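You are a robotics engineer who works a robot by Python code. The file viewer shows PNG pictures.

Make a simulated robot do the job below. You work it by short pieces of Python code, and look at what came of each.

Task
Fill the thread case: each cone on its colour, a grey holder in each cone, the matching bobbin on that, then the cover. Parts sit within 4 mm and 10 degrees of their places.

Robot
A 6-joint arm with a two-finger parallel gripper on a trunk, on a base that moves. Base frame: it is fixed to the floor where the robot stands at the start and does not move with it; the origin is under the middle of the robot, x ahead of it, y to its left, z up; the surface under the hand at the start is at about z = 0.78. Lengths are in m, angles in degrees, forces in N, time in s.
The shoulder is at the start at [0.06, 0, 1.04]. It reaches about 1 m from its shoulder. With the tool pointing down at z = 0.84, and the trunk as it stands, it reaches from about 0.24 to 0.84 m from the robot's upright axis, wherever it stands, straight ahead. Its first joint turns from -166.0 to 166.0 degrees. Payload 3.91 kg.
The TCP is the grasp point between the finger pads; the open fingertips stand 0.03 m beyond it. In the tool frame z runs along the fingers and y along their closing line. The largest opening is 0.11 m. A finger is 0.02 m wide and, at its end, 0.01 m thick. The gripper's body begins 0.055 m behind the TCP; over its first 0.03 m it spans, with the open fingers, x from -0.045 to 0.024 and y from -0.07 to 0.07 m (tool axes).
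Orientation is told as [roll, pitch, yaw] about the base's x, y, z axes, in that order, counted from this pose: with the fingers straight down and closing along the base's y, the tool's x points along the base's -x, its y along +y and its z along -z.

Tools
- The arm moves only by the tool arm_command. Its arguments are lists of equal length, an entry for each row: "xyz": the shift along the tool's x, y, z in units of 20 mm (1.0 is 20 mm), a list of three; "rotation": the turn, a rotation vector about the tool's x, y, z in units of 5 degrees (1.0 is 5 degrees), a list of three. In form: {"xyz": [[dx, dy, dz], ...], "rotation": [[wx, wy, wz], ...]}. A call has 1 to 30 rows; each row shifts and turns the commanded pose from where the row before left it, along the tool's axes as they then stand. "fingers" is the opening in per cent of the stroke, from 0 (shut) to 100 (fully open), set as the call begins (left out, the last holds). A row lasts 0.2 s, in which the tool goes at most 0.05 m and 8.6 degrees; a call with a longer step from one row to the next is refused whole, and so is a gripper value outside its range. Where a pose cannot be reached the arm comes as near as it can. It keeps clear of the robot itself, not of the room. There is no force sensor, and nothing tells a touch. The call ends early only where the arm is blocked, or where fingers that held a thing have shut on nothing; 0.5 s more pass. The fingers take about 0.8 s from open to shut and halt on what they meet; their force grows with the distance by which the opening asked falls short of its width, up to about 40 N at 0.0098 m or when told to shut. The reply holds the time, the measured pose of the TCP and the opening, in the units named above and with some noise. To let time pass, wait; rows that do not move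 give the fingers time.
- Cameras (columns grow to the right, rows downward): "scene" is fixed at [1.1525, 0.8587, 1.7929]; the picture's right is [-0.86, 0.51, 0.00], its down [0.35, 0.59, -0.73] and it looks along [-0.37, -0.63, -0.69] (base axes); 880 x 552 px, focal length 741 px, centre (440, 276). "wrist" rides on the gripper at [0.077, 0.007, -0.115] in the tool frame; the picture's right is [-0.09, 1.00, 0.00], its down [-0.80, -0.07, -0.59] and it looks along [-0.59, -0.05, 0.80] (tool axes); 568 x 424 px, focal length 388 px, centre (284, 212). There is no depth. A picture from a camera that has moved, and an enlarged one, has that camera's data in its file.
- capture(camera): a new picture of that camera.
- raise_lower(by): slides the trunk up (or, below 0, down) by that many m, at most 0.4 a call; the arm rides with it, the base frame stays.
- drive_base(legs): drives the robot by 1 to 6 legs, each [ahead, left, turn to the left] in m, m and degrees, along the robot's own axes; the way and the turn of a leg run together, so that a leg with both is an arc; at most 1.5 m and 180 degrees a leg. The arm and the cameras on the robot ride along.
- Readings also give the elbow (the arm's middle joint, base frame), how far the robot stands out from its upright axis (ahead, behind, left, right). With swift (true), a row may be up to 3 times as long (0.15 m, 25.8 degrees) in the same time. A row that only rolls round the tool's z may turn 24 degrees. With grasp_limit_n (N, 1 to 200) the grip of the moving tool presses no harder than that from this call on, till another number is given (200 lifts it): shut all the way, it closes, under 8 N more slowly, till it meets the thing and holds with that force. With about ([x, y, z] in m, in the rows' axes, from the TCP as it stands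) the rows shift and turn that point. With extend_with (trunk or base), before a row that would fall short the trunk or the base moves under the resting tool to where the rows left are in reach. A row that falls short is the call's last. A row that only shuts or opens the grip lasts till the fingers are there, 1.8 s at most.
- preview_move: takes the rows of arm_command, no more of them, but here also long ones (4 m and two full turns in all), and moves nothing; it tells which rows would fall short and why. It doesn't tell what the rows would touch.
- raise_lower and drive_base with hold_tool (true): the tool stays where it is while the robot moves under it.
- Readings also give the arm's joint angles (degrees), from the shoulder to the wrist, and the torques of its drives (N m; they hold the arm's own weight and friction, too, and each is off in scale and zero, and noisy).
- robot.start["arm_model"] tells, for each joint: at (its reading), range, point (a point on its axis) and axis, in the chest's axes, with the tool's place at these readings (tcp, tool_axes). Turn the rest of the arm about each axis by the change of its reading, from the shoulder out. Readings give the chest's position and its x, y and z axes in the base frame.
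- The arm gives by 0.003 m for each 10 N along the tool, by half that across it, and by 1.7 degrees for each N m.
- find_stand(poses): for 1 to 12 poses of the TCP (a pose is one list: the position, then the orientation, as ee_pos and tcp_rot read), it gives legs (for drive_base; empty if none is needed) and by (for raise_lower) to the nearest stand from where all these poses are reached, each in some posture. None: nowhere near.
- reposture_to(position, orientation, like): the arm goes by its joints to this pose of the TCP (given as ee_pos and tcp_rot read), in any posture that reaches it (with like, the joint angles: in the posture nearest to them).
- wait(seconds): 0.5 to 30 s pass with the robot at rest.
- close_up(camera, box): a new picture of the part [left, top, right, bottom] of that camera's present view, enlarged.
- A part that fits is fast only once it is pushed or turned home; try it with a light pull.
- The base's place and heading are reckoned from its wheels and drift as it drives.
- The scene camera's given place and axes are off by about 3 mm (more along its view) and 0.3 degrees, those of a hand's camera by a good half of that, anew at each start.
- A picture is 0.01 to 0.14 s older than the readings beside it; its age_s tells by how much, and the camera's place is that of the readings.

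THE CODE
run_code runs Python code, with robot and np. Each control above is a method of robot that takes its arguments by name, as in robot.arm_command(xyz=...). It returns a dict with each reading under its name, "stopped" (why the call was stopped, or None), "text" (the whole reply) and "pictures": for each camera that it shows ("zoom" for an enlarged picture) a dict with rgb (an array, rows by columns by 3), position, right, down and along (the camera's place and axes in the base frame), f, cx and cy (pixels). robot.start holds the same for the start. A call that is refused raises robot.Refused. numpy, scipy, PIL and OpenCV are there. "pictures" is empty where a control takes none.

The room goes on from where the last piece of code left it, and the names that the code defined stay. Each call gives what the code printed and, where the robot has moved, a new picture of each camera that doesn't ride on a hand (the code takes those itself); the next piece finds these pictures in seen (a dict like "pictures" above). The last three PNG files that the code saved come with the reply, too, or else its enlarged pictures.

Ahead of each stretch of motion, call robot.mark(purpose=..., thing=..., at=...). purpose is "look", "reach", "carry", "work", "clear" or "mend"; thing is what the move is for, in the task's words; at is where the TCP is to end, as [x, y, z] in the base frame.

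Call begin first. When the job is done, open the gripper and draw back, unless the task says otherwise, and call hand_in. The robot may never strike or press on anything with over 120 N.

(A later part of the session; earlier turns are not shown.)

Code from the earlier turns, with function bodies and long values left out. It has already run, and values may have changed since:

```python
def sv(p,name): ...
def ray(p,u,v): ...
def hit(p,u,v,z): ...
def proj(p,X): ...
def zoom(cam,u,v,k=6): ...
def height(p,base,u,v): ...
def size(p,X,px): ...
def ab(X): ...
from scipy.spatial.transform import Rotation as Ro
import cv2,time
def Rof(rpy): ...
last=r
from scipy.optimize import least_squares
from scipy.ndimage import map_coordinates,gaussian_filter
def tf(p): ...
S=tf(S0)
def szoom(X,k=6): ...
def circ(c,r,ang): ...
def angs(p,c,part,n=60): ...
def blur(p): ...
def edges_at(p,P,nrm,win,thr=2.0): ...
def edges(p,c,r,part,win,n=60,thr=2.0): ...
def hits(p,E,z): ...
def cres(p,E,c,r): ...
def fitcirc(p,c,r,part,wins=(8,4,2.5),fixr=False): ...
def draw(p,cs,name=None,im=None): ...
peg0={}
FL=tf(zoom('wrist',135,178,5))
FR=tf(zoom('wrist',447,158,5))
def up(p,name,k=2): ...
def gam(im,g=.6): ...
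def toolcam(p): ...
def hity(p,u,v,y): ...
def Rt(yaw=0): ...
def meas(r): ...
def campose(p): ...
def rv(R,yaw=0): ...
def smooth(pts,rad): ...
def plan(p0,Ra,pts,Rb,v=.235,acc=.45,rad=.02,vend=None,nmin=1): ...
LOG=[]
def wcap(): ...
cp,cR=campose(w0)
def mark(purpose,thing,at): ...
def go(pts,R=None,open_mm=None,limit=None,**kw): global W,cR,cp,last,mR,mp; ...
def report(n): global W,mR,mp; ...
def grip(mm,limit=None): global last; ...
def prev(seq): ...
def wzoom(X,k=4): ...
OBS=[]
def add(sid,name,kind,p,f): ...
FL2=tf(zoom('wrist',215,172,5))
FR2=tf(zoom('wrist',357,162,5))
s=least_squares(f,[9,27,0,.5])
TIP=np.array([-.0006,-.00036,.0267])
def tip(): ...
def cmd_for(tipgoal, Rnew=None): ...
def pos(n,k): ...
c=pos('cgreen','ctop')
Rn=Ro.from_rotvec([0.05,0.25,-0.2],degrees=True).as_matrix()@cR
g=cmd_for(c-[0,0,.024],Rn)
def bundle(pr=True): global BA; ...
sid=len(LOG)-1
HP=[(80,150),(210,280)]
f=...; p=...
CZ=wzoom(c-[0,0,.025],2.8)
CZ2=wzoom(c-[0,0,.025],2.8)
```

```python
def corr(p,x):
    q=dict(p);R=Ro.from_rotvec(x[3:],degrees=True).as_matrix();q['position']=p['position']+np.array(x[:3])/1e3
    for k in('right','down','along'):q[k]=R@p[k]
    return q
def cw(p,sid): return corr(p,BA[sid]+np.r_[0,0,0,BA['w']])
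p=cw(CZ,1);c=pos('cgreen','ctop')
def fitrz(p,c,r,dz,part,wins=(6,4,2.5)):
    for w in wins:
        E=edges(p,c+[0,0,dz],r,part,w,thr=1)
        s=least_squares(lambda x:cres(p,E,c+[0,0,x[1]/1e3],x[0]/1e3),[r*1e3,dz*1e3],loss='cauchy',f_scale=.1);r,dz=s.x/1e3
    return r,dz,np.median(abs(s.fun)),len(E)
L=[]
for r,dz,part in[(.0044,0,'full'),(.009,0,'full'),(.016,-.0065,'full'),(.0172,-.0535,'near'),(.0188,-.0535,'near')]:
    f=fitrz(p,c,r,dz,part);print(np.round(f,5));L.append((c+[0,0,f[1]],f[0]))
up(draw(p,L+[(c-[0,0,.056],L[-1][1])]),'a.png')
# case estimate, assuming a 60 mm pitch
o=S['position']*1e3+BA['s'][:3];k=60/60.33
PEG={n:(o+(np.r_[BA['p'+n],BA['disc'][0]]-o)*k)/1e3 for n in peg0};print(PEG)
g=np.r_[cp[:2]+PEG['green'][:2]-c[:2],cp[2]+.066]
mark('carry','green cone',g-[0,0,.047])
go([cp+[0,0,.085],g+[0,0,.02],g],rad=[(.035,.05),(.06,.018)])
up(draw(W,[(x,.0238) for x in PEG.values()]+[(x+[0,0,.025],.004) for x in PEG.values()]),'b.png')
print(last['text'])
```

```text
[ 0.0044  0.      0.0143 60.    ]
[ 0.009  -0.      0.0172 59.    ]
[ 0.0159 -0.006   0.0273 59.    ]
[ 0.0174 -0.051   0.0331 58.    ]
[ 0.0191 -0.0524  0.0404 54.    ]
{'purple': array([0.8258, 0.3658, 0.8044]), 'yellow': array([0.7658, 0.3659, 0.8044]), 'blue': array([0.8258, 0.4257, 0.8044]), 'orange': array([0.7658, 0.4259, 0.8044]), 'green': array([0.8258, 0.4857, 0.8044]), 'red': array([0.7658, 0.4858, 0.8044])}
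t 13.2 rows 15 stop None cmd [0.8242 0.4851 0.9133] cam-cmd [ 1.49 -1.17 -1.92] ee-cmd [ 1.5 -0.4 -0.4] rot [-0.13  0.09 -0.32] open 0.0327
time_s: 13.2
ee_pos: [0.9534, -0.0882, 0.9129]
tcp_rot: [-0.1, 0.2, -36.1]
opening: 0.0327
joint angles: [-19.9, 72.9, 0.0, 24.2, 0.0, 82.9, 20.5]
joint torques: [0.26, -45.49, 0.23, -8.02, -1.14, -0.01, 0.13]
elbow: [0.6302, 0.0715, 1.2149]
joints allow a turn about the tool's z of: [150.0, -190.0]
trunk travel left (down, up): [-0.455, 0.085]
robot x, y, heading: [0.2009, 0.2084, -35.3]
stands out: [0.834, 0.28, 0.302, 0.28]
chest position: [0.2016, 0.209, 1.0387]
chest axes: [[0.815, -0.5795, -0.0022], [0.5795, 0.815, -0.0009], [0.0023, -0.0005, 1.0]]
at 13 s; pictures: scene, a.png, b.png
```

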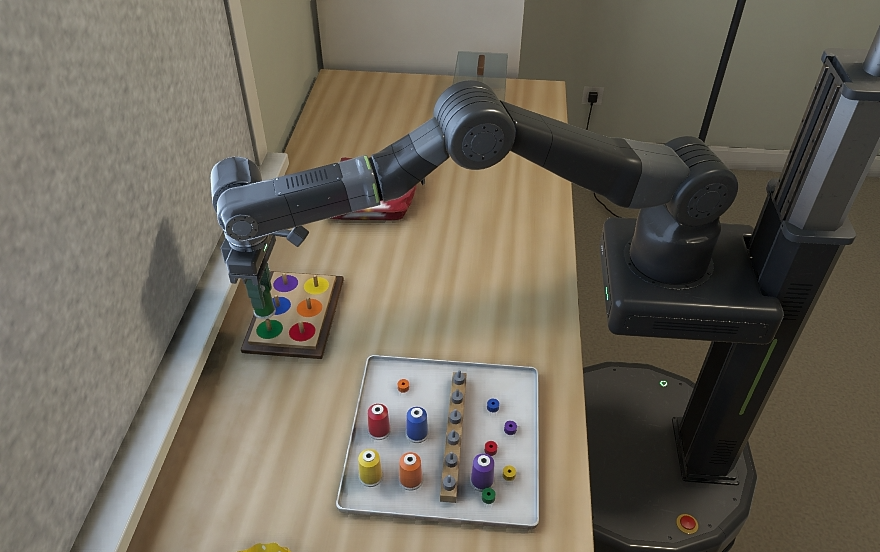

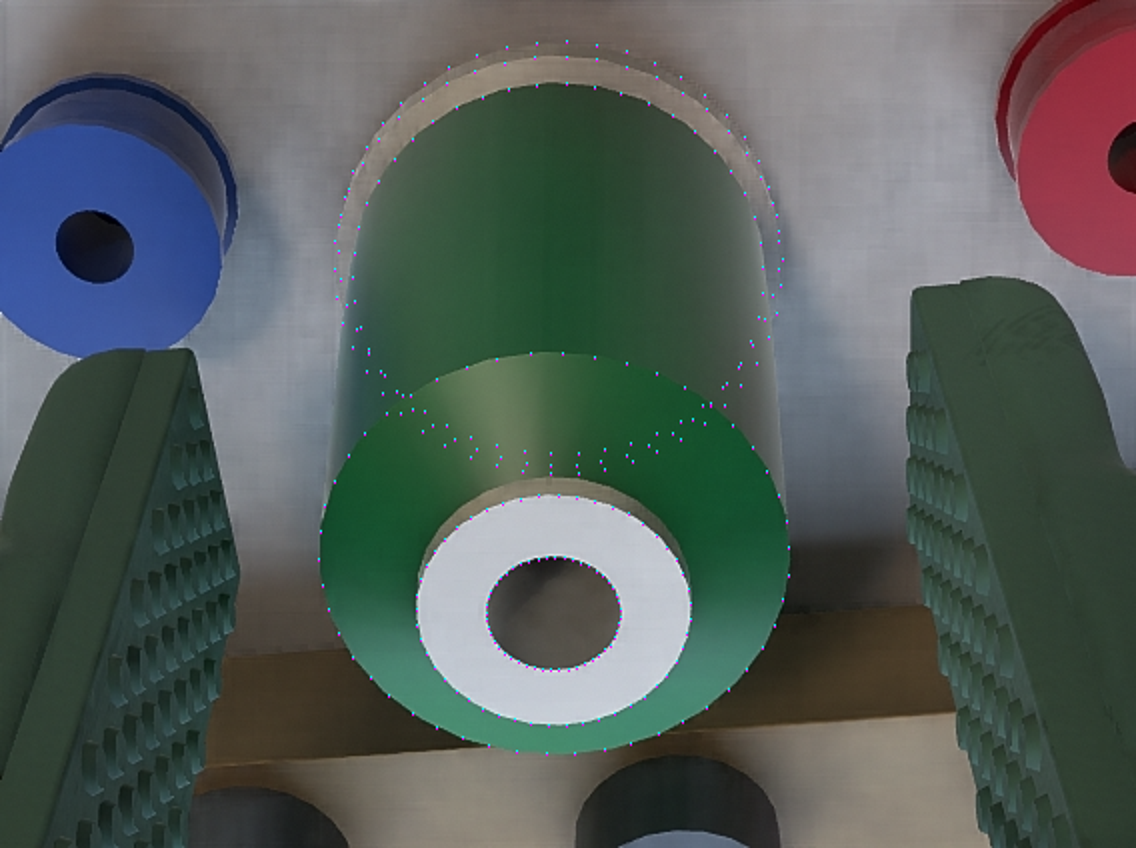

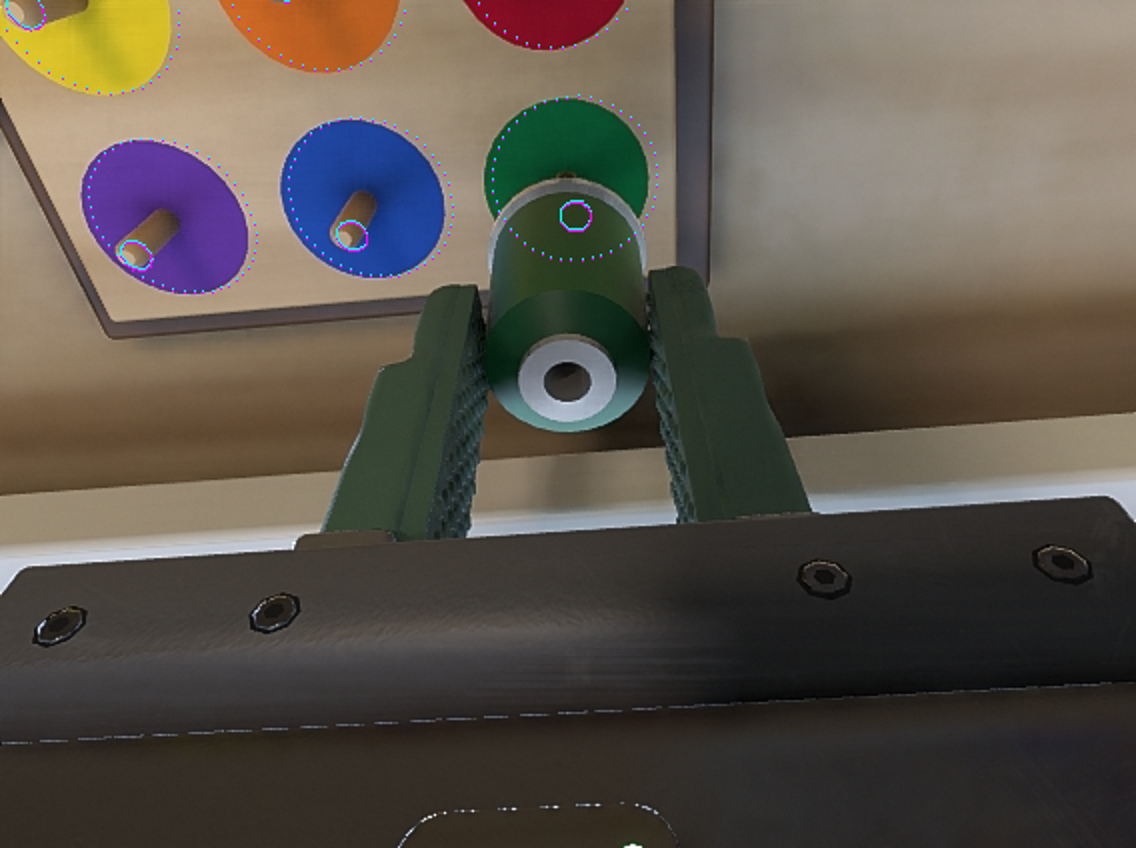

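```python
CONE=[(l[0]-c,l[1]) for l in L];print(CONE)
def inobj(p,x):
    q=dict(p);R=Ro.from_rotvec(x[3:6],degrees=True).as_matrix();q['position']=R.T@(p['position']-np.array(x[:3])/1e3)
    for k in('right','down','along'):q[k]=R.T@p[k]
    return q
def fitpose(feats,x0,prior,wins=(12,6,3),freer=False,thr=1.5):
    # feats: (view, centre, r, part); pose x = [mm, deg]
    xp=np.array(list(x0)+[0.]);x=xp.copy();pr=np.array(list(prior)+[1 if freer else 1e-3])
    for p,*_ in feats:blur(p)
    for w in wins:
        Es=[edges(inobj(p,x),c,r+x[6]/1e3,part,w,thr=thr) for p,c,r,part in feats]
        def f(x): return np.concatenate([cres(inobj(p,x),E,c,r+x[6]/1e3) for (p,c,r,part),E in zip(feats,Es)])
        sc=.025*w+.01
        def g(x):
            e=f(x);return np.r_[np.sign(e)*sc*np.sqrt(np.log1p((e/sc)**2))/.12,(x-xp)/pr]
        x=least_squares(g,x,x_scale=[1,1,1,.3,.3,.3,.01]).x
    q=[(len(E),round(float(np.median(abs(cres(inobj(p,x),E,c,r+x[6]/1e3)))),2) if len(E) else None) for (p,c,r,part),E in zip(feats,Es)]
    return x,q
def at(x,v): return np.array(x[:3])/1e3+Ro.from_rotvec(x[3:6],degrees=True).apply(np.array(v,float))
GRID={n:np.array([a,b,0])/1e3 for n,(a,b) in dict(purple=(30,-60),yellow=(-30,-60),blue=(30,0),orange=(-30,0),green=(30,60),red=(-30,60)).items()}
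xc0=[795.8,423.5,804.4,0,0,0]
VZ={n:wzoom(at(xc0,GRID[n]),4) for n in GRID}
F=[(VZ[n],GRID[n],.0238,[(-100,100)] if n=='green' else 'full') for n in GRID]
xc,q=fitpose(F,xc0,[5,5,5,.2,.2,.5],wins=(16,8,4,3),freer=True);print(xc,q)
xc2,q=fitpose(F,xc0,[5,5,5,2,2,5],wins=(16,8,4,3),freer=True);print(xc2,q)
def fitcone(top):
    pa=wzoom(top-[0,0,.003],4.5);pb=wzoom(top+[-.008,0,-.052],5)
    F=[(pa,*CONE[0],'full'),(pa,*CONE[1],'far'),(pa,*CONE[2],[(125,235)]),(pb,*CONE[3],[(-70,70)])]
    x,q=fitpose(F[:2],list(top*1e3)+[0,0,0],[5,5,5,.01,.01,.001],wins=(24,12,6))
    x,q=fitpose(F,x[:6],[5,5,5,3,3,.001],wins=(10,5,3))
    return x,q,pa,pb
xk,q,pa,pb=fitcone(hit(W,283.5,191,mp[2]-.004));print(xk,q)
print('bottom',at(xk,[0,0,-.055]),'peg top',at(xc,GRID['green']+[0,0,.025]),at(xc2,GRID['green']+[0,0,.025]))
up(np.hstack([draw(inobj(pa,xk),CONE),draw(inobj(pb,xk),CONE)]),'a.png',1.3)
p=wzoom(at(xc,GRID['blue']+[0,0,.012]),6)
up(draw(inobj(p,xc),[(GRID['blue'],.004),(GRID['blue']+[0,0,.025],.0024),(GRID['blue'],.0238)]),'b.png')
sv(szoom(np.array([.826,.493,.835])),'c.png')
```

```text
[(array([0., 0., 0.]), np.float64(0.004424001124667554)), (array([ 0.,  0., -0.]), np.float64(0.009006789396390043)), (array([ 0.   ,  0.   , -0.006]), np.float64(0.015954176039060745)), (array([ 0.   ,  0.   , -0.051]), np.float64(0.017374865398068606)), (array([ 0.    ,  0.    , -0.0524]), np.float64(0.019051154667227736))]
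[796.3293 423.1635 804.2057  -0.161   -0.1077  -0.0748   0.0606] [(60, 0.03), (26, 0.04), (60, 0.04), (24, 0.04), (60, 0.04), (19, 0.04)]
[796.3338 423.1622 804.1816  -0.1783  -0.12    -0.0776   0.0596] [(60, 0.03), (26, 0.04), (60, 0.04), (24, 0.04), (60, 0.03), (19, 0.03)]
[827.406  483.6353 906.5756  -0.2649   0.113   -0.       0.    ] [(60, 0.01), (60, 0.02), (60, 0.02), (60, 0.02)]
bottom [0.8273 0.4834 0.8516] peg top [0.8264 0.4832 0.8291] [0.8264 0.4832 0.8291]
at 13 s; pictures: a.png, b.png, c.png
```

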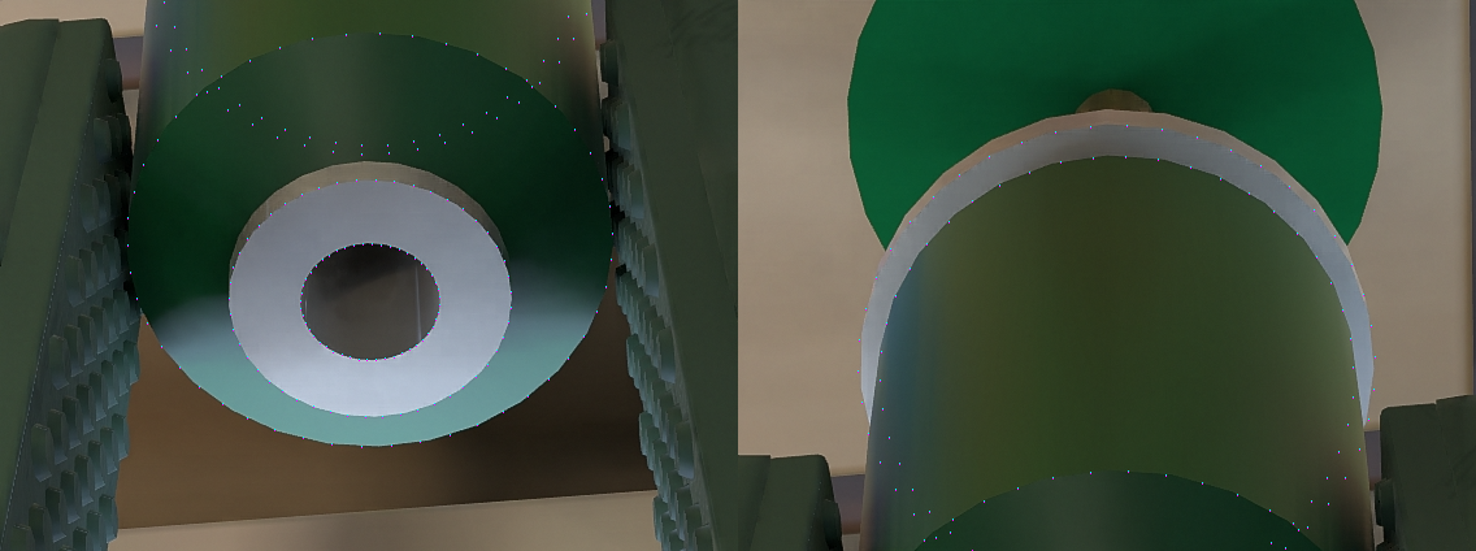

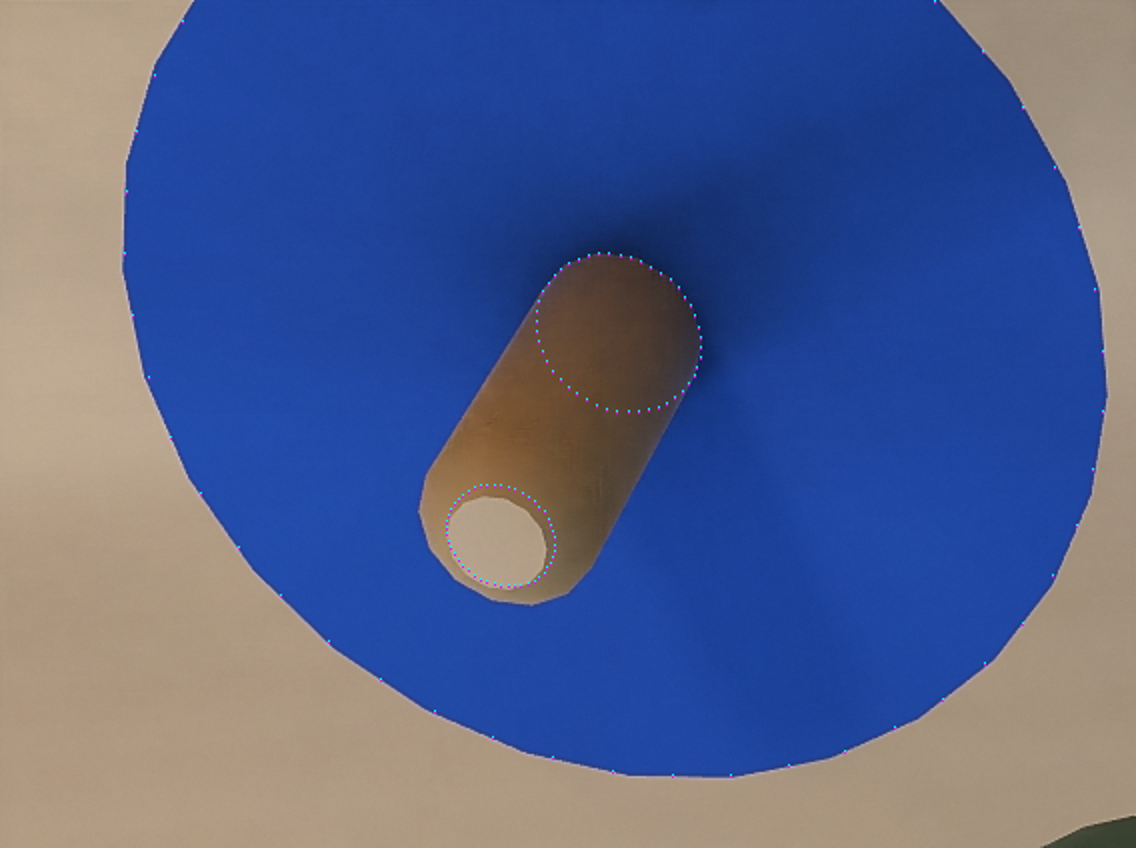

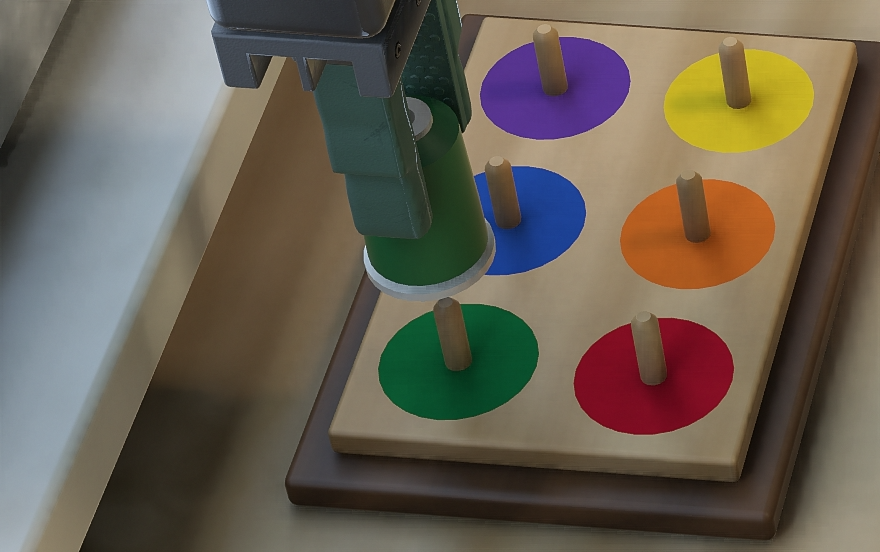

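```python
DR=.02386
def inview(X,m=0): u,v=proj(W,X); return -m<u<568+m and -m<v<260
def fitcase(x0,parts):
    F=[]
    for n,part in parts.items():
        X=at(x0,GRID[n])
        if inview(X,30):F.append((wzoom(X,3.2),GRID[n],DR,part))
    return fitpose(F,list(x0[:3])+[0,0,x0[5]],[5,5,5,.2,.2,.5],wins=(14,7,4,3))
d=at(xc,GRID['green']+[0,0,.012])-at(xk,[0,0,-.055]);print(d)
go([cp+[d[0],d[1],-.008],cp+d],v=.06,rad=.006)
parts={n:'full' for n in GRID};parts['green']=[(-70,70)];parts['blue']=[(-100,100)]
xc,q=fitcase(xc,parts);print(xc,q)
xk,q,pa,pb=fitcone(hit(W,283.5,191,mp[2]-.004));print(xk,q)
print('rest',at(xc,GRID['green'])-at(xk,[0,0,-.055]))
up(W,'a.png',1.5)
```

```text
[-0.0009 -0.0002 -0.0355]
t 14.5 rows 4 stop None cmd [0.8233 0.4849 0.8778] cam-cmd [ 1.39  0.76 -1.68] ee-cmd [0.7 0.2 0.7] rot [-0.13  0.12 -0.29] open 0.0327
[796.5086 425.4632 803.8406  -0.1486  -0.093   -0.046   -0.    ] [(58, 0.04), (20, 0.04), (60, 0.04), (30, 0.03), (60, 0.04), (24, 0.05)]
[826.4135 485.3377 871.2953  -0.2575   0.1575  -0.       0.    ] [(60, 0.01), (60, 0.02), (60, 0.02), (60, 0.02)]
rest [ 0.0003  0.0003 -0.0126]
at 14 s; pictures: scene, a.png
```

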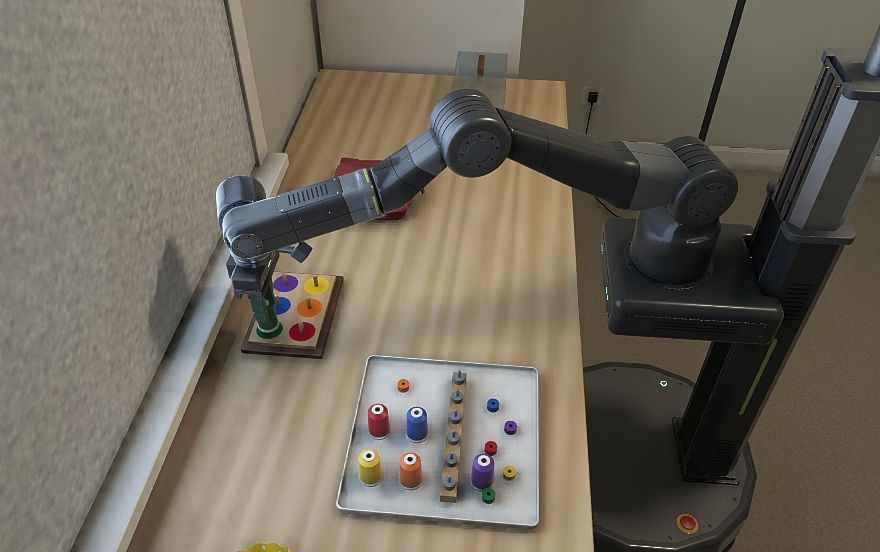

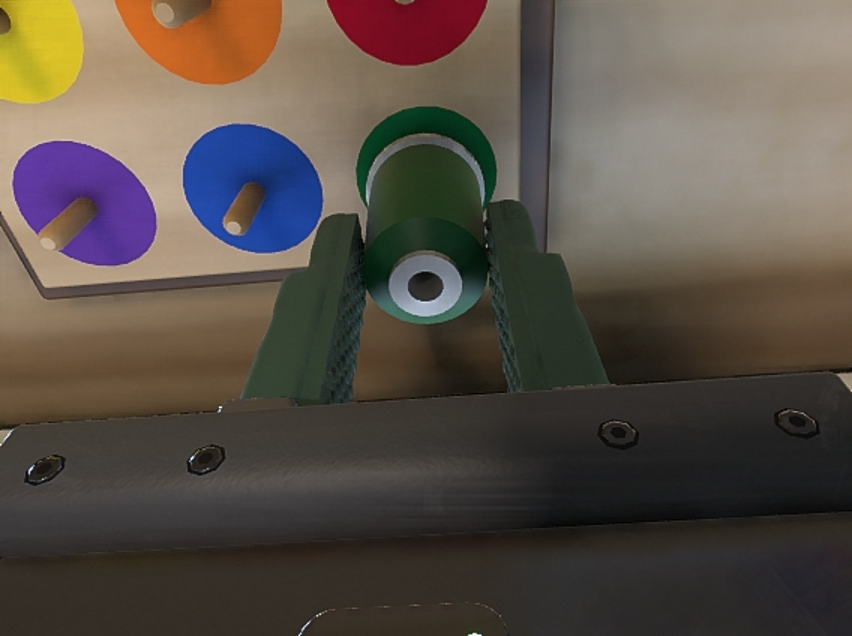

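```python
d=at(xc,GRID['green'])-at(xk,[0,0,-.055])
go([cp+d+[0,0,-.0002]],v=.05,nmin=2)
xc,q=fitcase(xc,parts);print(xc,q)
xk,q,pa,pb=fitcone(hit(W,283.5,191,mp[2]-.004));print(xk,q)
d=at(xc,GRID['green'])-at(xk,[0,0,-.055]);print('rest',d)
assert abs(d[2])<.0012
CASE=np.r_[xc[:3]+(cp-mp)*1e3,0,0,xc[5]];print(CASE)
mark('clear','green cone',cp+[0,0,.045])
grip(44)
TOFF=Rt(0)@TIP
def hop(g,zc,v=.235):
    # rise, cross at height zc, come down on g
    zc=max(zc,g[2]+.008)
    go([np.r_[cp[:2],zc],np.r_[g[:2],zc],g],rad=[(.02,.04),(.05,min(.02,zc-g[2]))],v=v)
c=pos('cblue','ctop');g=c-TOFF+[-.0004,-.001,.014]
mark('reach','blue cone',g-[0,0,.037])
hop(g,cp[2]+.055)
def seetop(X,kind='ctop'):
    p=wzoom(X,4)
    if kind=='ctop':F=[(p,*CONE[0],'full'),(p,*CONE[1],'far'),(p,*CONE[2],'far')]
    return p,F
def coarse(p,X,cs,rng=.005,step=.0004):
    im=blur(p);gx=cv2.Sobel(im,-1,1,0);gy=cv2.Sobel(im,-1,0,1);G=gaussian_filter(np.minimum(np.sqrt((gx**2+gy**2).sum(-1)),150),2)
    P=np.concatenate([circ(X+c,r,angs(p,X+c,part,30)) for c,r,part in cs]);o=np.arange(-rng,rng+1e-9,step)
    D=np.stack(list(np.meshgrid(o,o))+[np.zeros((len(o),len(o)))],-1).reshape(-1,3)
    U=proj(p,P[None]+D[:,None]);sc=map_coordinates(G,[U[...,1]-.5,U[...,0]-.5],order=1).sum(1)
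    return X+D[sc.argmax()]
def locate(X,cs,k=4,rng=.005,sz=1.5):
    p=wzoom(X,k);X=coarse(p,X,cs,rng)
    x,q=fitpose([(p,)+tuple(c) for c in cs],list(X*1e3)+[0,0,0],[5,5,sz,.01,.01,.001],wins=(8,4,3))
    return x[:3]/1e3,q,p
CT=[(*CONE[0],'full'),(*CONE[1],'far'),(*CONE[2],[(110,250)])]
X,q,p=locate(c,CT);print(c,X,q,tip())
up(draw(p,[(X+a,r) for a,r,_ in CT]),'a.png',1.5)
```

```text
t 15.1 rows 2 stop None cmd [0.8236 0.4852 0.8651] cam-cmd [ 0.24 -0.47  0.07] ee-cmd [0.9 1.5 1.1] rot [-0.13  0.12 -0.3 ] open 0.0327
[795.7156 424.1076 804.3588  -0.1452  -0.142   -0.0707  -0.    ] [(48, 0.04), (18, 0.05), (60, 0.03), (30, 0.05), (60, 0.03), (26, 0.04)]
[825.5776 484.4546 860.2569  -0.238    0.1636  -0.       0.    ] [(60, 0.01), (60, 0.02), (60, 0.03), (60, 0.03)]
rest [ 0.0004 -0.0002 -0.001 ]
[795.4802 424.5743 804.2842   0.       0.      -0.0707]
t 16.1 rows 1 stop None cmd [0.8236 0.4852 0.8651] cam-cmd [ 0.52 -0.14 -0.47] ee-cmd [1.3 1.7 0.6] rot [-0.15  0.16 -0.31] open 0.0437
t 19.1 rows 13 stop None cmd [0.5349 0.6702 0.8829] cam-cmd [-0.68  1.11 -1.91] ee-cmd [ 0.   1.6 -1.4] rot [-0.16  0.2  -0.26] open 0.0437
[0.5359 0.6709 0.8422] [0.5363 0.6703 0.8422] [(60, 0.01), (60, 0.01), (60, 0.03)] [0.5347 0.6709 0.8543]
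at 19 s; pictures: scene, a.png
```

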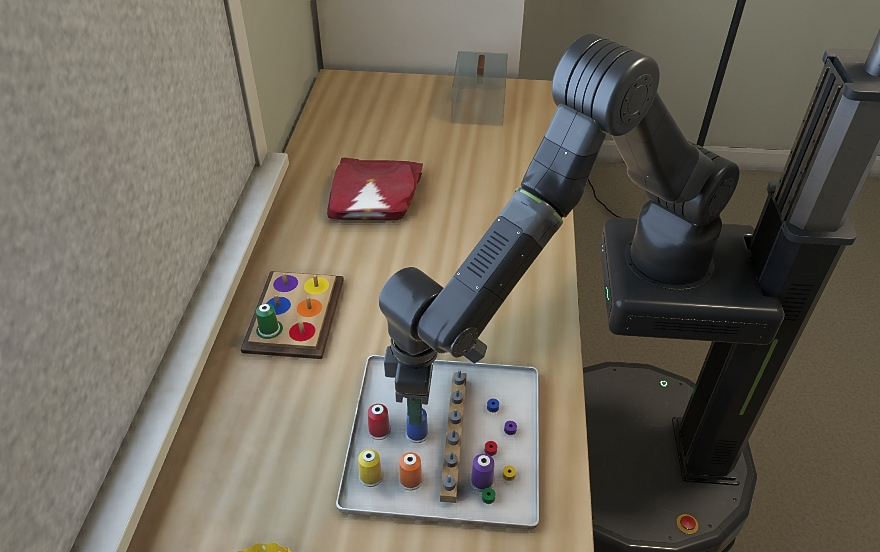

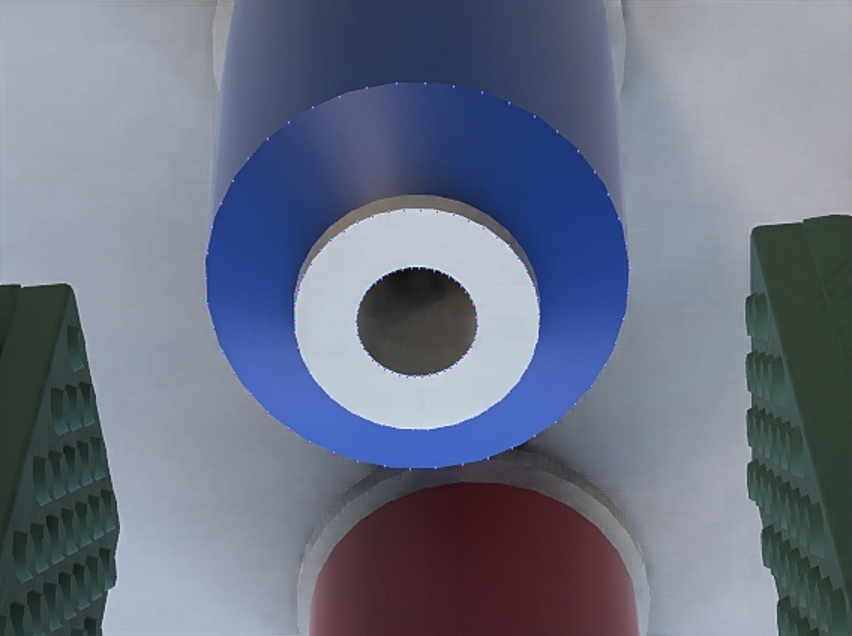

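```python
CH=.0557
TRAYOFF=[]
def pick_cone(n,X):
    TRAYOFF.append((pos('c'+n,'ctop'),X+cp-mp-pos('c'+n,'ctop')))
    g=cmd_for(X-[0,0,.0225]);mark('reach',n+' cone',g)
    go([[g[0],g[1],cp[2]-.01],g],rad=.01)
    grip(0,20);assert .030<last['opening']<.035
placed=['green']
def caseparts(n):
    P={}
    for m in GRID:
        d=GRID[m]-GRID[n]
        if m==n:P[m]=[(-70,70)]
        elif m in placed:P[m]=[(-70,70)]
        elif abs(d[0])<.01 and abs(d[1])<.07:P[m]=[(-100,100)]
        else:P[m]='full'
    return P
def measure_cone(n):
    global xc,xk
    xc,q=fitcase(np.r_[CASE[:3]+(mp-cp)*1e3,CASE[3:]],caseparts(n));print(' case',xc,q)
    xk,q2,pa,pb=fitcone(coarse(wzoom(tip()+[0,0,.0225],4),tip()+[0,0,.0225],CT[:2]));print(' cone',xk,q2,'in hand',np.round(xk[:3]-tip()*1e3,2))
    d=at(xc,GRID[n])-at(xk,[0,0,-CH]);print(' rest',np.round(d*1e3,2),'case cmd',np.round(xc[:3]+(cp-mp)*1e3,2))
    assert max(a[1] for a in q2)<.08 and sum(a[0]>15 and a[1]<.08 for a in q)>=2
    return d
def carry_cone(n):
    g=at(CASE,GRID[n])+[0,0,CH-.0225+.036]-TOFF
    mark('carry',n+' cone',g-[0,0,.036]);hop(g,.94)
    return measure_cone(n)
def seat_cone(n,d):
    go([cp+[d[0],d[1],-.006],cp+d],v=.06,rad=.005)
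    d=measure_cone(n);assert abs(d[2])<.0015
    mark('clear',n+' cone',cp+[0,0,.045]);grip(44);placed.append(n)
def reach_cone(n):
    c=pos('c'+n,'ctop');g=c-TOFF+TRAYOFF[-1][1]+[0,0,.012]
    mark('reach',n+' cone',g-[0,0,.0345]);hop(g,cp[2]+.05)
    X,q,p=locate(c,CT);print(' cone',X,q,tip());assert max(a[1] for a in q)<.08
    return X
pick_cone('blue',X)
d=carry_cone('blue')
up(W,'a.png',1.5)
```

```text
t 20.1 rows 3 stop None cmd [0.5365 0.6696 0.8483] cam-cmd [ 0.1   1.44 -1.67] ee-cmd [ 0.6  0.6 -1.7] rot [-0.08  0.23 -0.22] open 0.0437
t 21.3 rows 1 stop None cmd [0.5365 0.6696 0.8483] cam-cmd [ 0.69  0.94 -2.21] ee-cmd [ 1.8  1.7 -1.2] rot [-0.28  0.43 -0.28] open 0.0326
t 24.7 rows 15 stop None cmd [0.8249 0.4249 0.9002] cam-cmd [ 1.54  0.41 -0.62] ee-cmd [ 0.4 -0.9  0.4] rot [-0.13  0.19 -0.3 ] open 0.0326
 case [796.4494 425.5153 805.081   -0.0182  -0.0678  -0.0812  -0.    ] [(60, 0.03), (25, 0.05), (60, 0.04), (21, 0.03), (60, 0.04)]
 cone [824.9931 424.9514 895.2028  -0.0518  -0.1301   0.       0.    ] [(60, 0.01), (60, 0.02), (60, 0.02), (60, 0.02)] in hand [-1.94  0.07 22.34]
 rest [  1.33   0.57 -34.39] case cmd [794.91 425.11 805.7 ]
at 25 s; pictures: scene, a.png
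```

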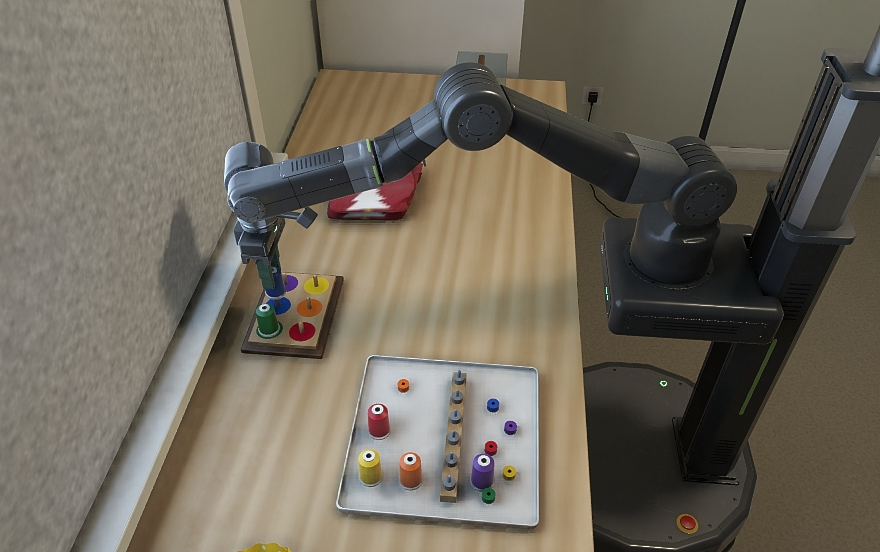

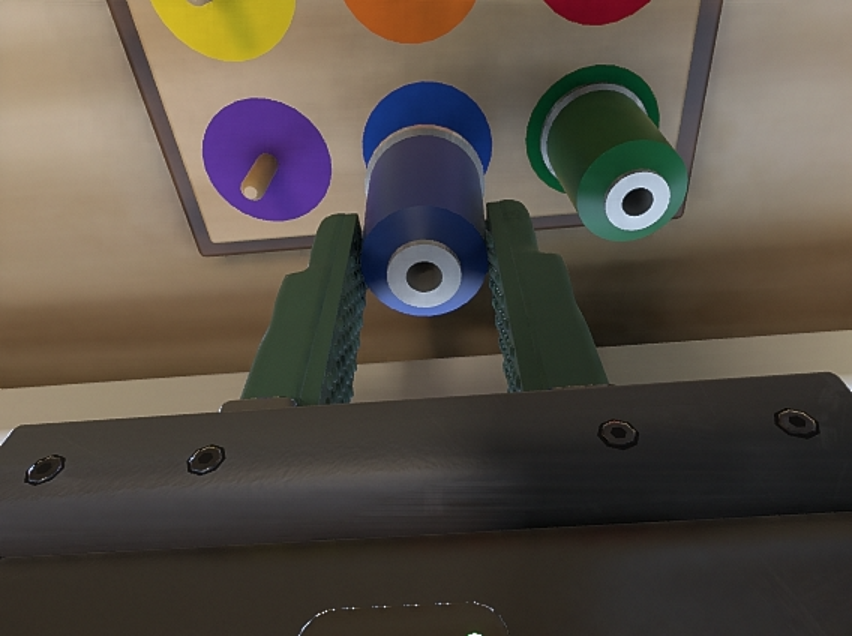

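```python
Xg,q,p=locate(at(xc,GRID['green']+[0,0,CH]),CT,sz=5);print('green top rel',(Xg-at(xc,GRID['green']))*1e3,q)
seat_cone('blue',d)
CASE[:3]=[795.0,424.9,805.5]
X=reach_cone('purple')
pick_cone('purple',X)
d=carry_cone('purple')
up(W,'a.png',1.5)
```

```text
green top rel [ 0.4071  0.3867 55.8693] [(60, 0.01), (60, 0.02), (60, 0.03)]
t 26.4 rows 4 stop None cmd [0.8262 0.4255 0.8658] cam-cmd [2.29 1.17 0.55] ee-cmd [0.3 0.  0.7] rot [-0.49  0.39 -0.27] open 0.0326
 case [797.0794 425.2176 804.6266  -0.1525  -0.03    -0.0037   0.    ] [(60, 0.03), (28, 0.03), (60, 0.03), (24, 0.02), (60, 0.04)]
 cone [827.0918 426.2394 861.9566  -0.4097   0.106   -0.       0.    ] [(60, 0.01), (60, 0.01), (60, 0.02), (60, 0.03)] in hand [-1.82  0.19 22.31]
 rest [ 0.09 -0.63 -1.62] case cmd [794.79 424.05 804.08]
Traceback (most recent call last):
  File "code19", line 3, in <module>
    seat_cone('blue',d)
    ~~~~~~~~~^^^^^^^^^^
  File "code18", line 32, in seat_cone
    d=measure_cone(n);assert abs(d[2])<.0015
                             ^^^^^^^^^^^^^^^
AssertionError
at 26 s; pictures: scene, 151_zoom.png, 152_zoom.png, 153_zoom.png
```

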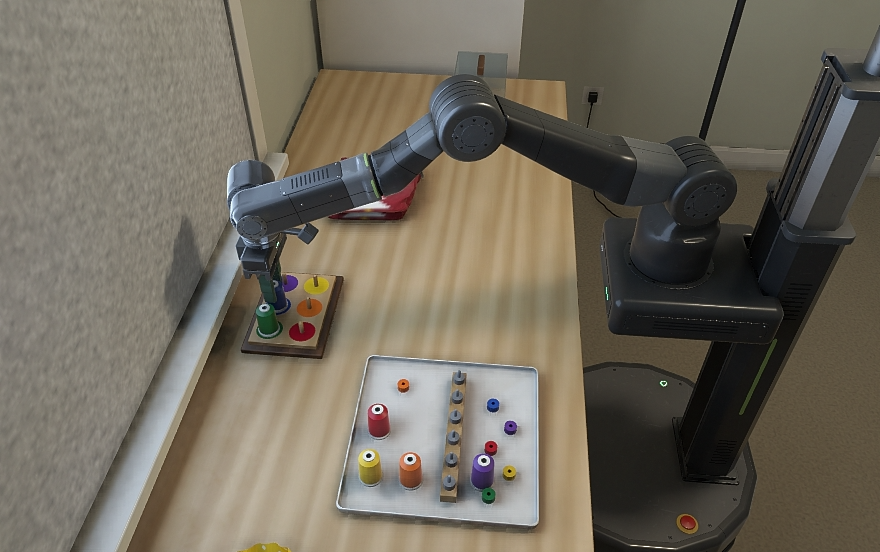

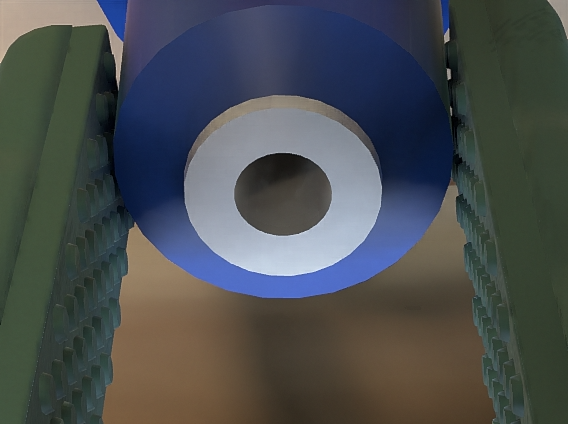

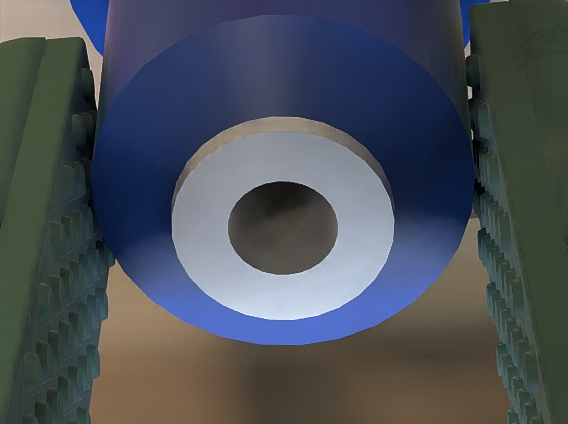

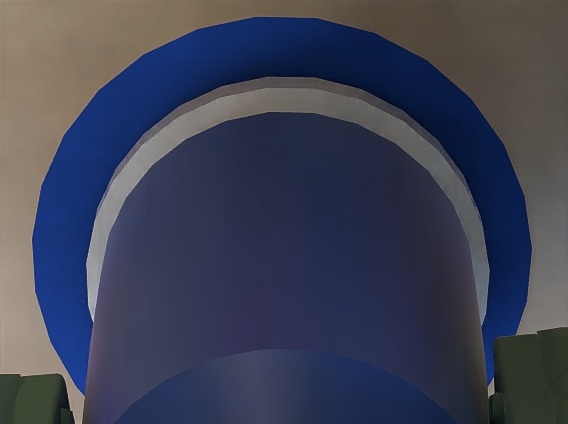

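```python
print([l[7] for l in LOG[-2:]])
go([cp+[0,-.0003,-.0016]],v=.05)
d=measure_cone('blue');assert abs(d[2])<.0015
mark('clear','blue cone',cp+[0,0,.045]);grip(44);placed.append('blue')
def seat_cone(n,d):
    go([cp+[d[0],d[1],-.006],cp+d-[0,0,.0012]],v=.06,rad=.005)
    d=measure_cone(n);assert abs(d[2])<.0015
    mark('clear',n+' cone',cp+[0,0,.045]);grip(44);placed.append(n)
CASE[:3]=[795.0,424.7,805.5]
X=reach_cone('purple')
pick_cone('purple',X)
d=carry_cone('purple')
up(W,'a.png',1.5)
```

```text
[[0.96, -44.54, -0.05, -7.25, -1.18, -0.01, 0.07], [-2.81, -46.71, -0.02, -8.86, -0.57, -0.83, 0.05]]
t 26.8 rows 1 stop None cmd [0.8262 0.4252 0.8642] cam-cmd [0.58 1.62 0.14] ee-cmd [1.2 0.7 2.6] rot [-0.31  0.22 -0.26] open 0.0326
 case [795.5589 425.5905 803.3495  -0.0554  -0.0259  -0.0269   0.    ] [(60, 0.03), (29, 0.02), (60, 0.04), (23, 0.04), (60, 0.04)]
 cone [825.3786 426.4164 859.9528  -0.2293  -0.084    0.       0.    ] [(60, 0.01), (60, 0.02), (60, 0.03), (60, 0.02)] in hand [-1.91  0.13 22.31]
 rest [ 0.1  -0.62 -0.89] case cmd [794.98 423.97 803.21]
t 28.2 rows 1 stop None cmd [0.8262 0.4252 0.8642] cam-cmd [0.95 1.08 0.82] ee-cmd [0.6 0.5 2. ] rot [ 0.1   0.43 -0.32] open 0.0438
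t 31.9 rows 16 stop None cmd [0.4272 0.7465 0.8828] cam-cmd [-0.12 -0.24  0.48] ee-cmd [-0.4  0.8  2.3] rot [-0.08  0.19 -0.32] open 0.0438
 cone [0.4264 0.7464 0.8423] [(60, 0.01), (60, 0.01), (60, 0.03)] [0.4275 0.7458 0.8566]
t 32.8 rows 3 stop None cmd [0.426  0.7471 0.846 ] cam-cmd [ 1.14  1.06 -0.63] ee-cmd [-0.4 -0.3  1. ] rot [ 0.    0.09 -0.26] open 0.0438
t 34.1 rows 1 stop None cmd [0.426  0.7471 0.846 ] cam-cmd [ 1.11  0.72 -0.63] ee-cmd [-0.1  0.7  0.1] rot [-0.33  0.28 -0.4 ] open 0.0323
t 38.3 rows 19 stop None cmd [0.8243 0.365  0.9014] cam-cmd [2.86 1.15 0.26] ee-cmd [ 1.3 -0.   1.1] rot [-0.15  0.34 -0.32] open 0.0323
 case [796.9485 425.4582 804.2418  -0.0427  -0.0354  -0.052   -0.    ] [(60, 0.04), (20, 0.05), (60, 0.04), (60, 0.03)]
 cone [827.8136 365.8268 898.5169  -0.1289   0.0949   0.       0.    ] [(60, 0.01), (60, 0.02), (60, 0.03), (60, 0.03)] in hand [ 0.19  0.09 23.56]
 rest [ -0.83  -0.27 -38.51] case cmd [794.09 424.31 803.98]
at 38 s; pictures: scene, a.png
```

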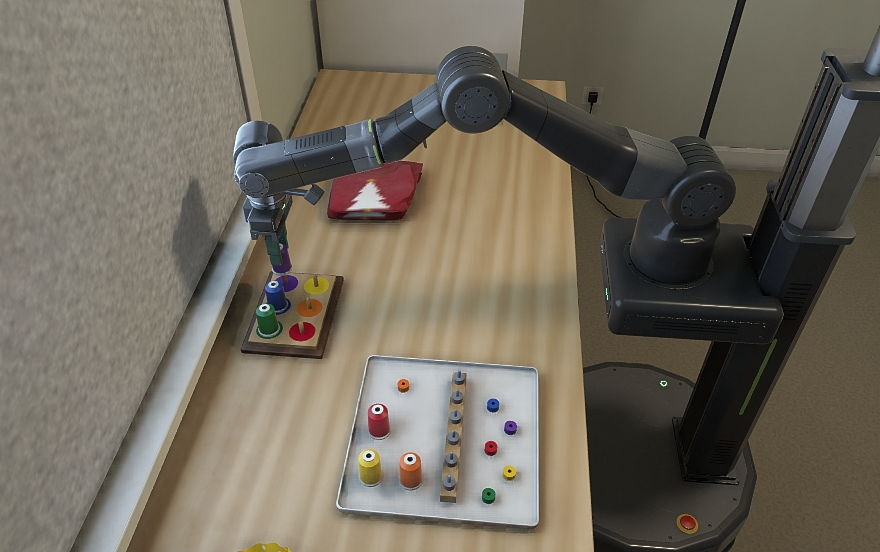

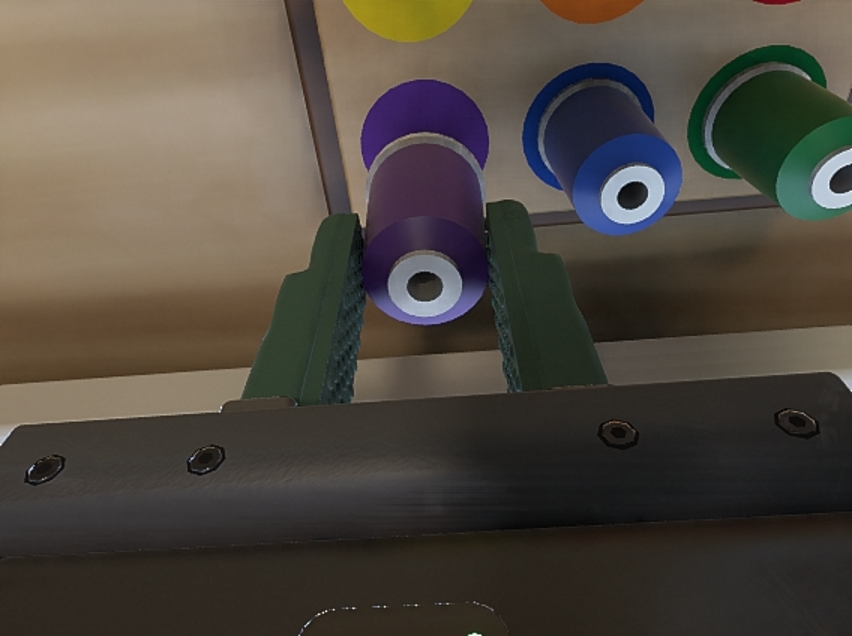

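```python
Xg,q,p=locate(at(xc,GRID['blue']+[0,0,CH]),CT,sz=5);print('blue top rel',(Xg-at(xc,GRID['blue']))*1e3,q)
seat_cone('purple',d+[.0002,-.0002,0])
X=reach_cone('yellow')
pick_cone('yellow',X)
d=carry_cone('yellow')
up(W,'a.png',1.5)
```

```text
blue top rel [-0.0406  0.6116 55.8892] [(60, 0.01), (60, 0.01), (60, 0.03)]
t 39.3 rows 4 stop None cmd [0.8237 0.3646 0.8617] cam-cmd [-0.02  0.7   1.93] ee-cmd [1.8 1.8 3.7] rot [-0.18  0.3  -0.32] open 0.0323
 case [794.7468 424.2755 804.345   -0.0421  -0.0075  -0.0593  -0.    ] [(60, 0.04), (26, 0.04), (60, 0.04), (58, 0.04)]
 cone [824.3387 364.8949 860.4375  -0.1468   0.0739   0.       0.    ] [(60, 0.01), (60, 0.02), (60, 0.03), (60, 0.02)] in hand [ 0.21  0.09 23.52]
 rest [ 0.42 -0.51 -0.34] case cmd [794.77 423.57 802.42]
t 40.1 rows 1 stop None cmd [0.8237 0.3646 0.8617] cam-cmd [-0.07  1.42 -0.45] ee-cmd [1.1 2.9 0.4] rot [-0.27  0.37 -0.33] open 0.0444
t 43.5 rows 15 stop None cmd [0.5972 0.755  0.8805] cam-cmd [ 0.42  2.34 -2.67] ee-cmd [-1.3  1.2 -1. ] rot [-0.2   0.3  -0.32] open 0.0444
 cone [0.5983 0.756  0.8421] [(60, 0.01), (60, 0.01), (60, 0.02)] [0.598  0.7569 0.8511]
t 44.6 rows 3 stop None cmd [0.5974 0.7541 0.8489] cam-cmd [ 0.34  2.32 -0.96] ee-cmd [-0.7  2.7  0.7] rot [-0.27  0.27 -0.36] open 0.0444
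t 45.7 rows 1 stop None cmd [0.5974 0.7541 0.8489] cam-cmd [-1.37  1.58 -1.6 ] ee-cmd [ 0.9  0.9 -0.7] rot [ 0.03  0.12 -0.27] open 0.0326
t 49.4 rows 16 stop None cmd [0.7643 0.3651 0.9014] cam-cmd [ 3.72 -0.69  0.13] ee-cmd [2.  0.2 1.3] rot [-0.1   0.06 -0.29] open 0.0326
 case [797.3819 424.0443 804.3718  -0.2612  -0.1302  -0.0085  -0.0001] [(4, 0.23), (60, 0.04), (42, 0.03), (60, 0.04), (60, 0.03), (60, 0.04)]
 cone [769.335  364.114  896.0564  -0.3463   0.0476  -0.       0.    ] [(60, 0.01), (60, 0.01), (60, 0.02), (60, 0.02)] in hand [ 0.72  0.12 21.22]
 rest [ -1.92   0.27 -35.78] case cmd [793.67 424.74 804.24]
at 49 s; pictures: scene, a.png
```

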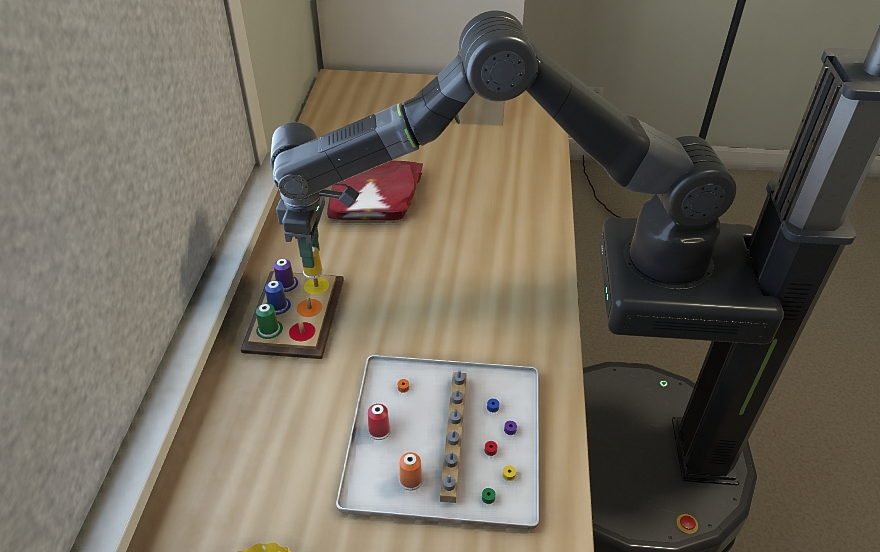

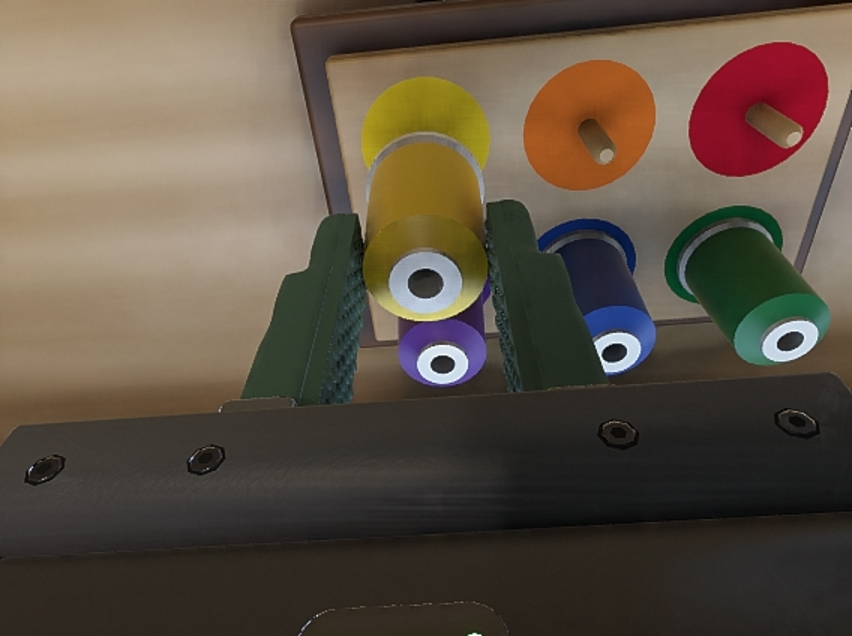

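```python
CASE[:3]=[794.7,424.2,804.5]
seat_cone('yellow',d+[.0006,-.0006,0])
X=reach_cone('orange')
pick_cone('orange',X)
d=carry_cone('orange')
up(W,'a.png',1.5)
```

```text
t 50.5 rows 4 stop None cmd [0.763  0.3648 0.8644] cam-cmd [1.08 0.72 1.59] ee-cmd [1.1 0.6 2.5] rot [-0.08  0.08 -0.26] open 0.0326
 case [794.9459 424.6638 804.3513  -0.1999  -0.012    0.0276  -0.    ] [(30, 0.11), (60, 0.04), (34, 0.03), (60, 0.04), (60, 0.04), (41, 0.04)]
 cone [765.387  365.1769 860.5616  -0.2718   0.1168  -0.       0.    ] [(60, 0.01), (60, 0.02), (60, 0.02), (60, 0.03)] in hand [ 0.73  0.09 21.25]
 rest [-0.3  -0.26 -0.31] case cmd [793.86 423.95 802.76]
t 51.2 rows 1 stop None cmd [0.763  0.3648 0.8644] cam-cmd [ 1.45  1.47 -1.43] ee-cmd [ 1.4  0.9 -0. ] rot [-0.05  0.16 -0.31] open 0.0435
t 54.7 rows 15 stop None cmd [0.5353 0.7541 0.8834] cam-cmd [ 1.29  0.93 -2.17] ee-cmd [ 0.2 -0.4 -0.8] rot [ 0.04  0.03 -0.32] open 0.0435
 cone [0.5369 0.7556 0.8414] [(60, 0.01), (60, 0.02), (60, 0.02)] [0.5372 0.7547 0.8546]
t 55.8 rows 3 stop None cmd [0.535  0.755  0.8477] cam-cmd [1.49 1.28 0.11] ee-cmd [1.3 1.7 0.8] rot [-0.05  0.04 -0.3 ] open 0.0435
t 56.8 rows 1 stop None cmd [0.535  0.755  0.8477] cam-cmd [1.09 1.11 2.2 ] ee-cmd [1.3 1.2 0.8] rot [-0.24  0.21 -0.31] open 0.0327
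t 60.4 rows 15 stop None cmd [0.7641 0.4246 0.9004] cam-cmd [2.12 0.05 1.53] ee-cmd [ 3.5 -0.1  1.6] rot [-0.15  0.21 -0.3 ] open 0.0327
 case [795.4798 425.1693 805.3235  -0.0853  -0.0351  -0.0316  -0.    ] [(26, 0.11), (60, 0.05), (4, 0.17), (60, 0.02), (44, 0.04), (60, 0.04)]
 cone [766.2066 424.3364 896.5941  -0.3255   0.0367  -0.       0.    ] [(60, 0.01), (60, 0.02), (60, 0.03), (60, 0.02)] in hand [-0.51  0.13 21.36]
 rest [ -0.69   1.17 -35.59] case cmd [793.36 425.12 803.79]
at 60 s; pictures: scene, a.png
```

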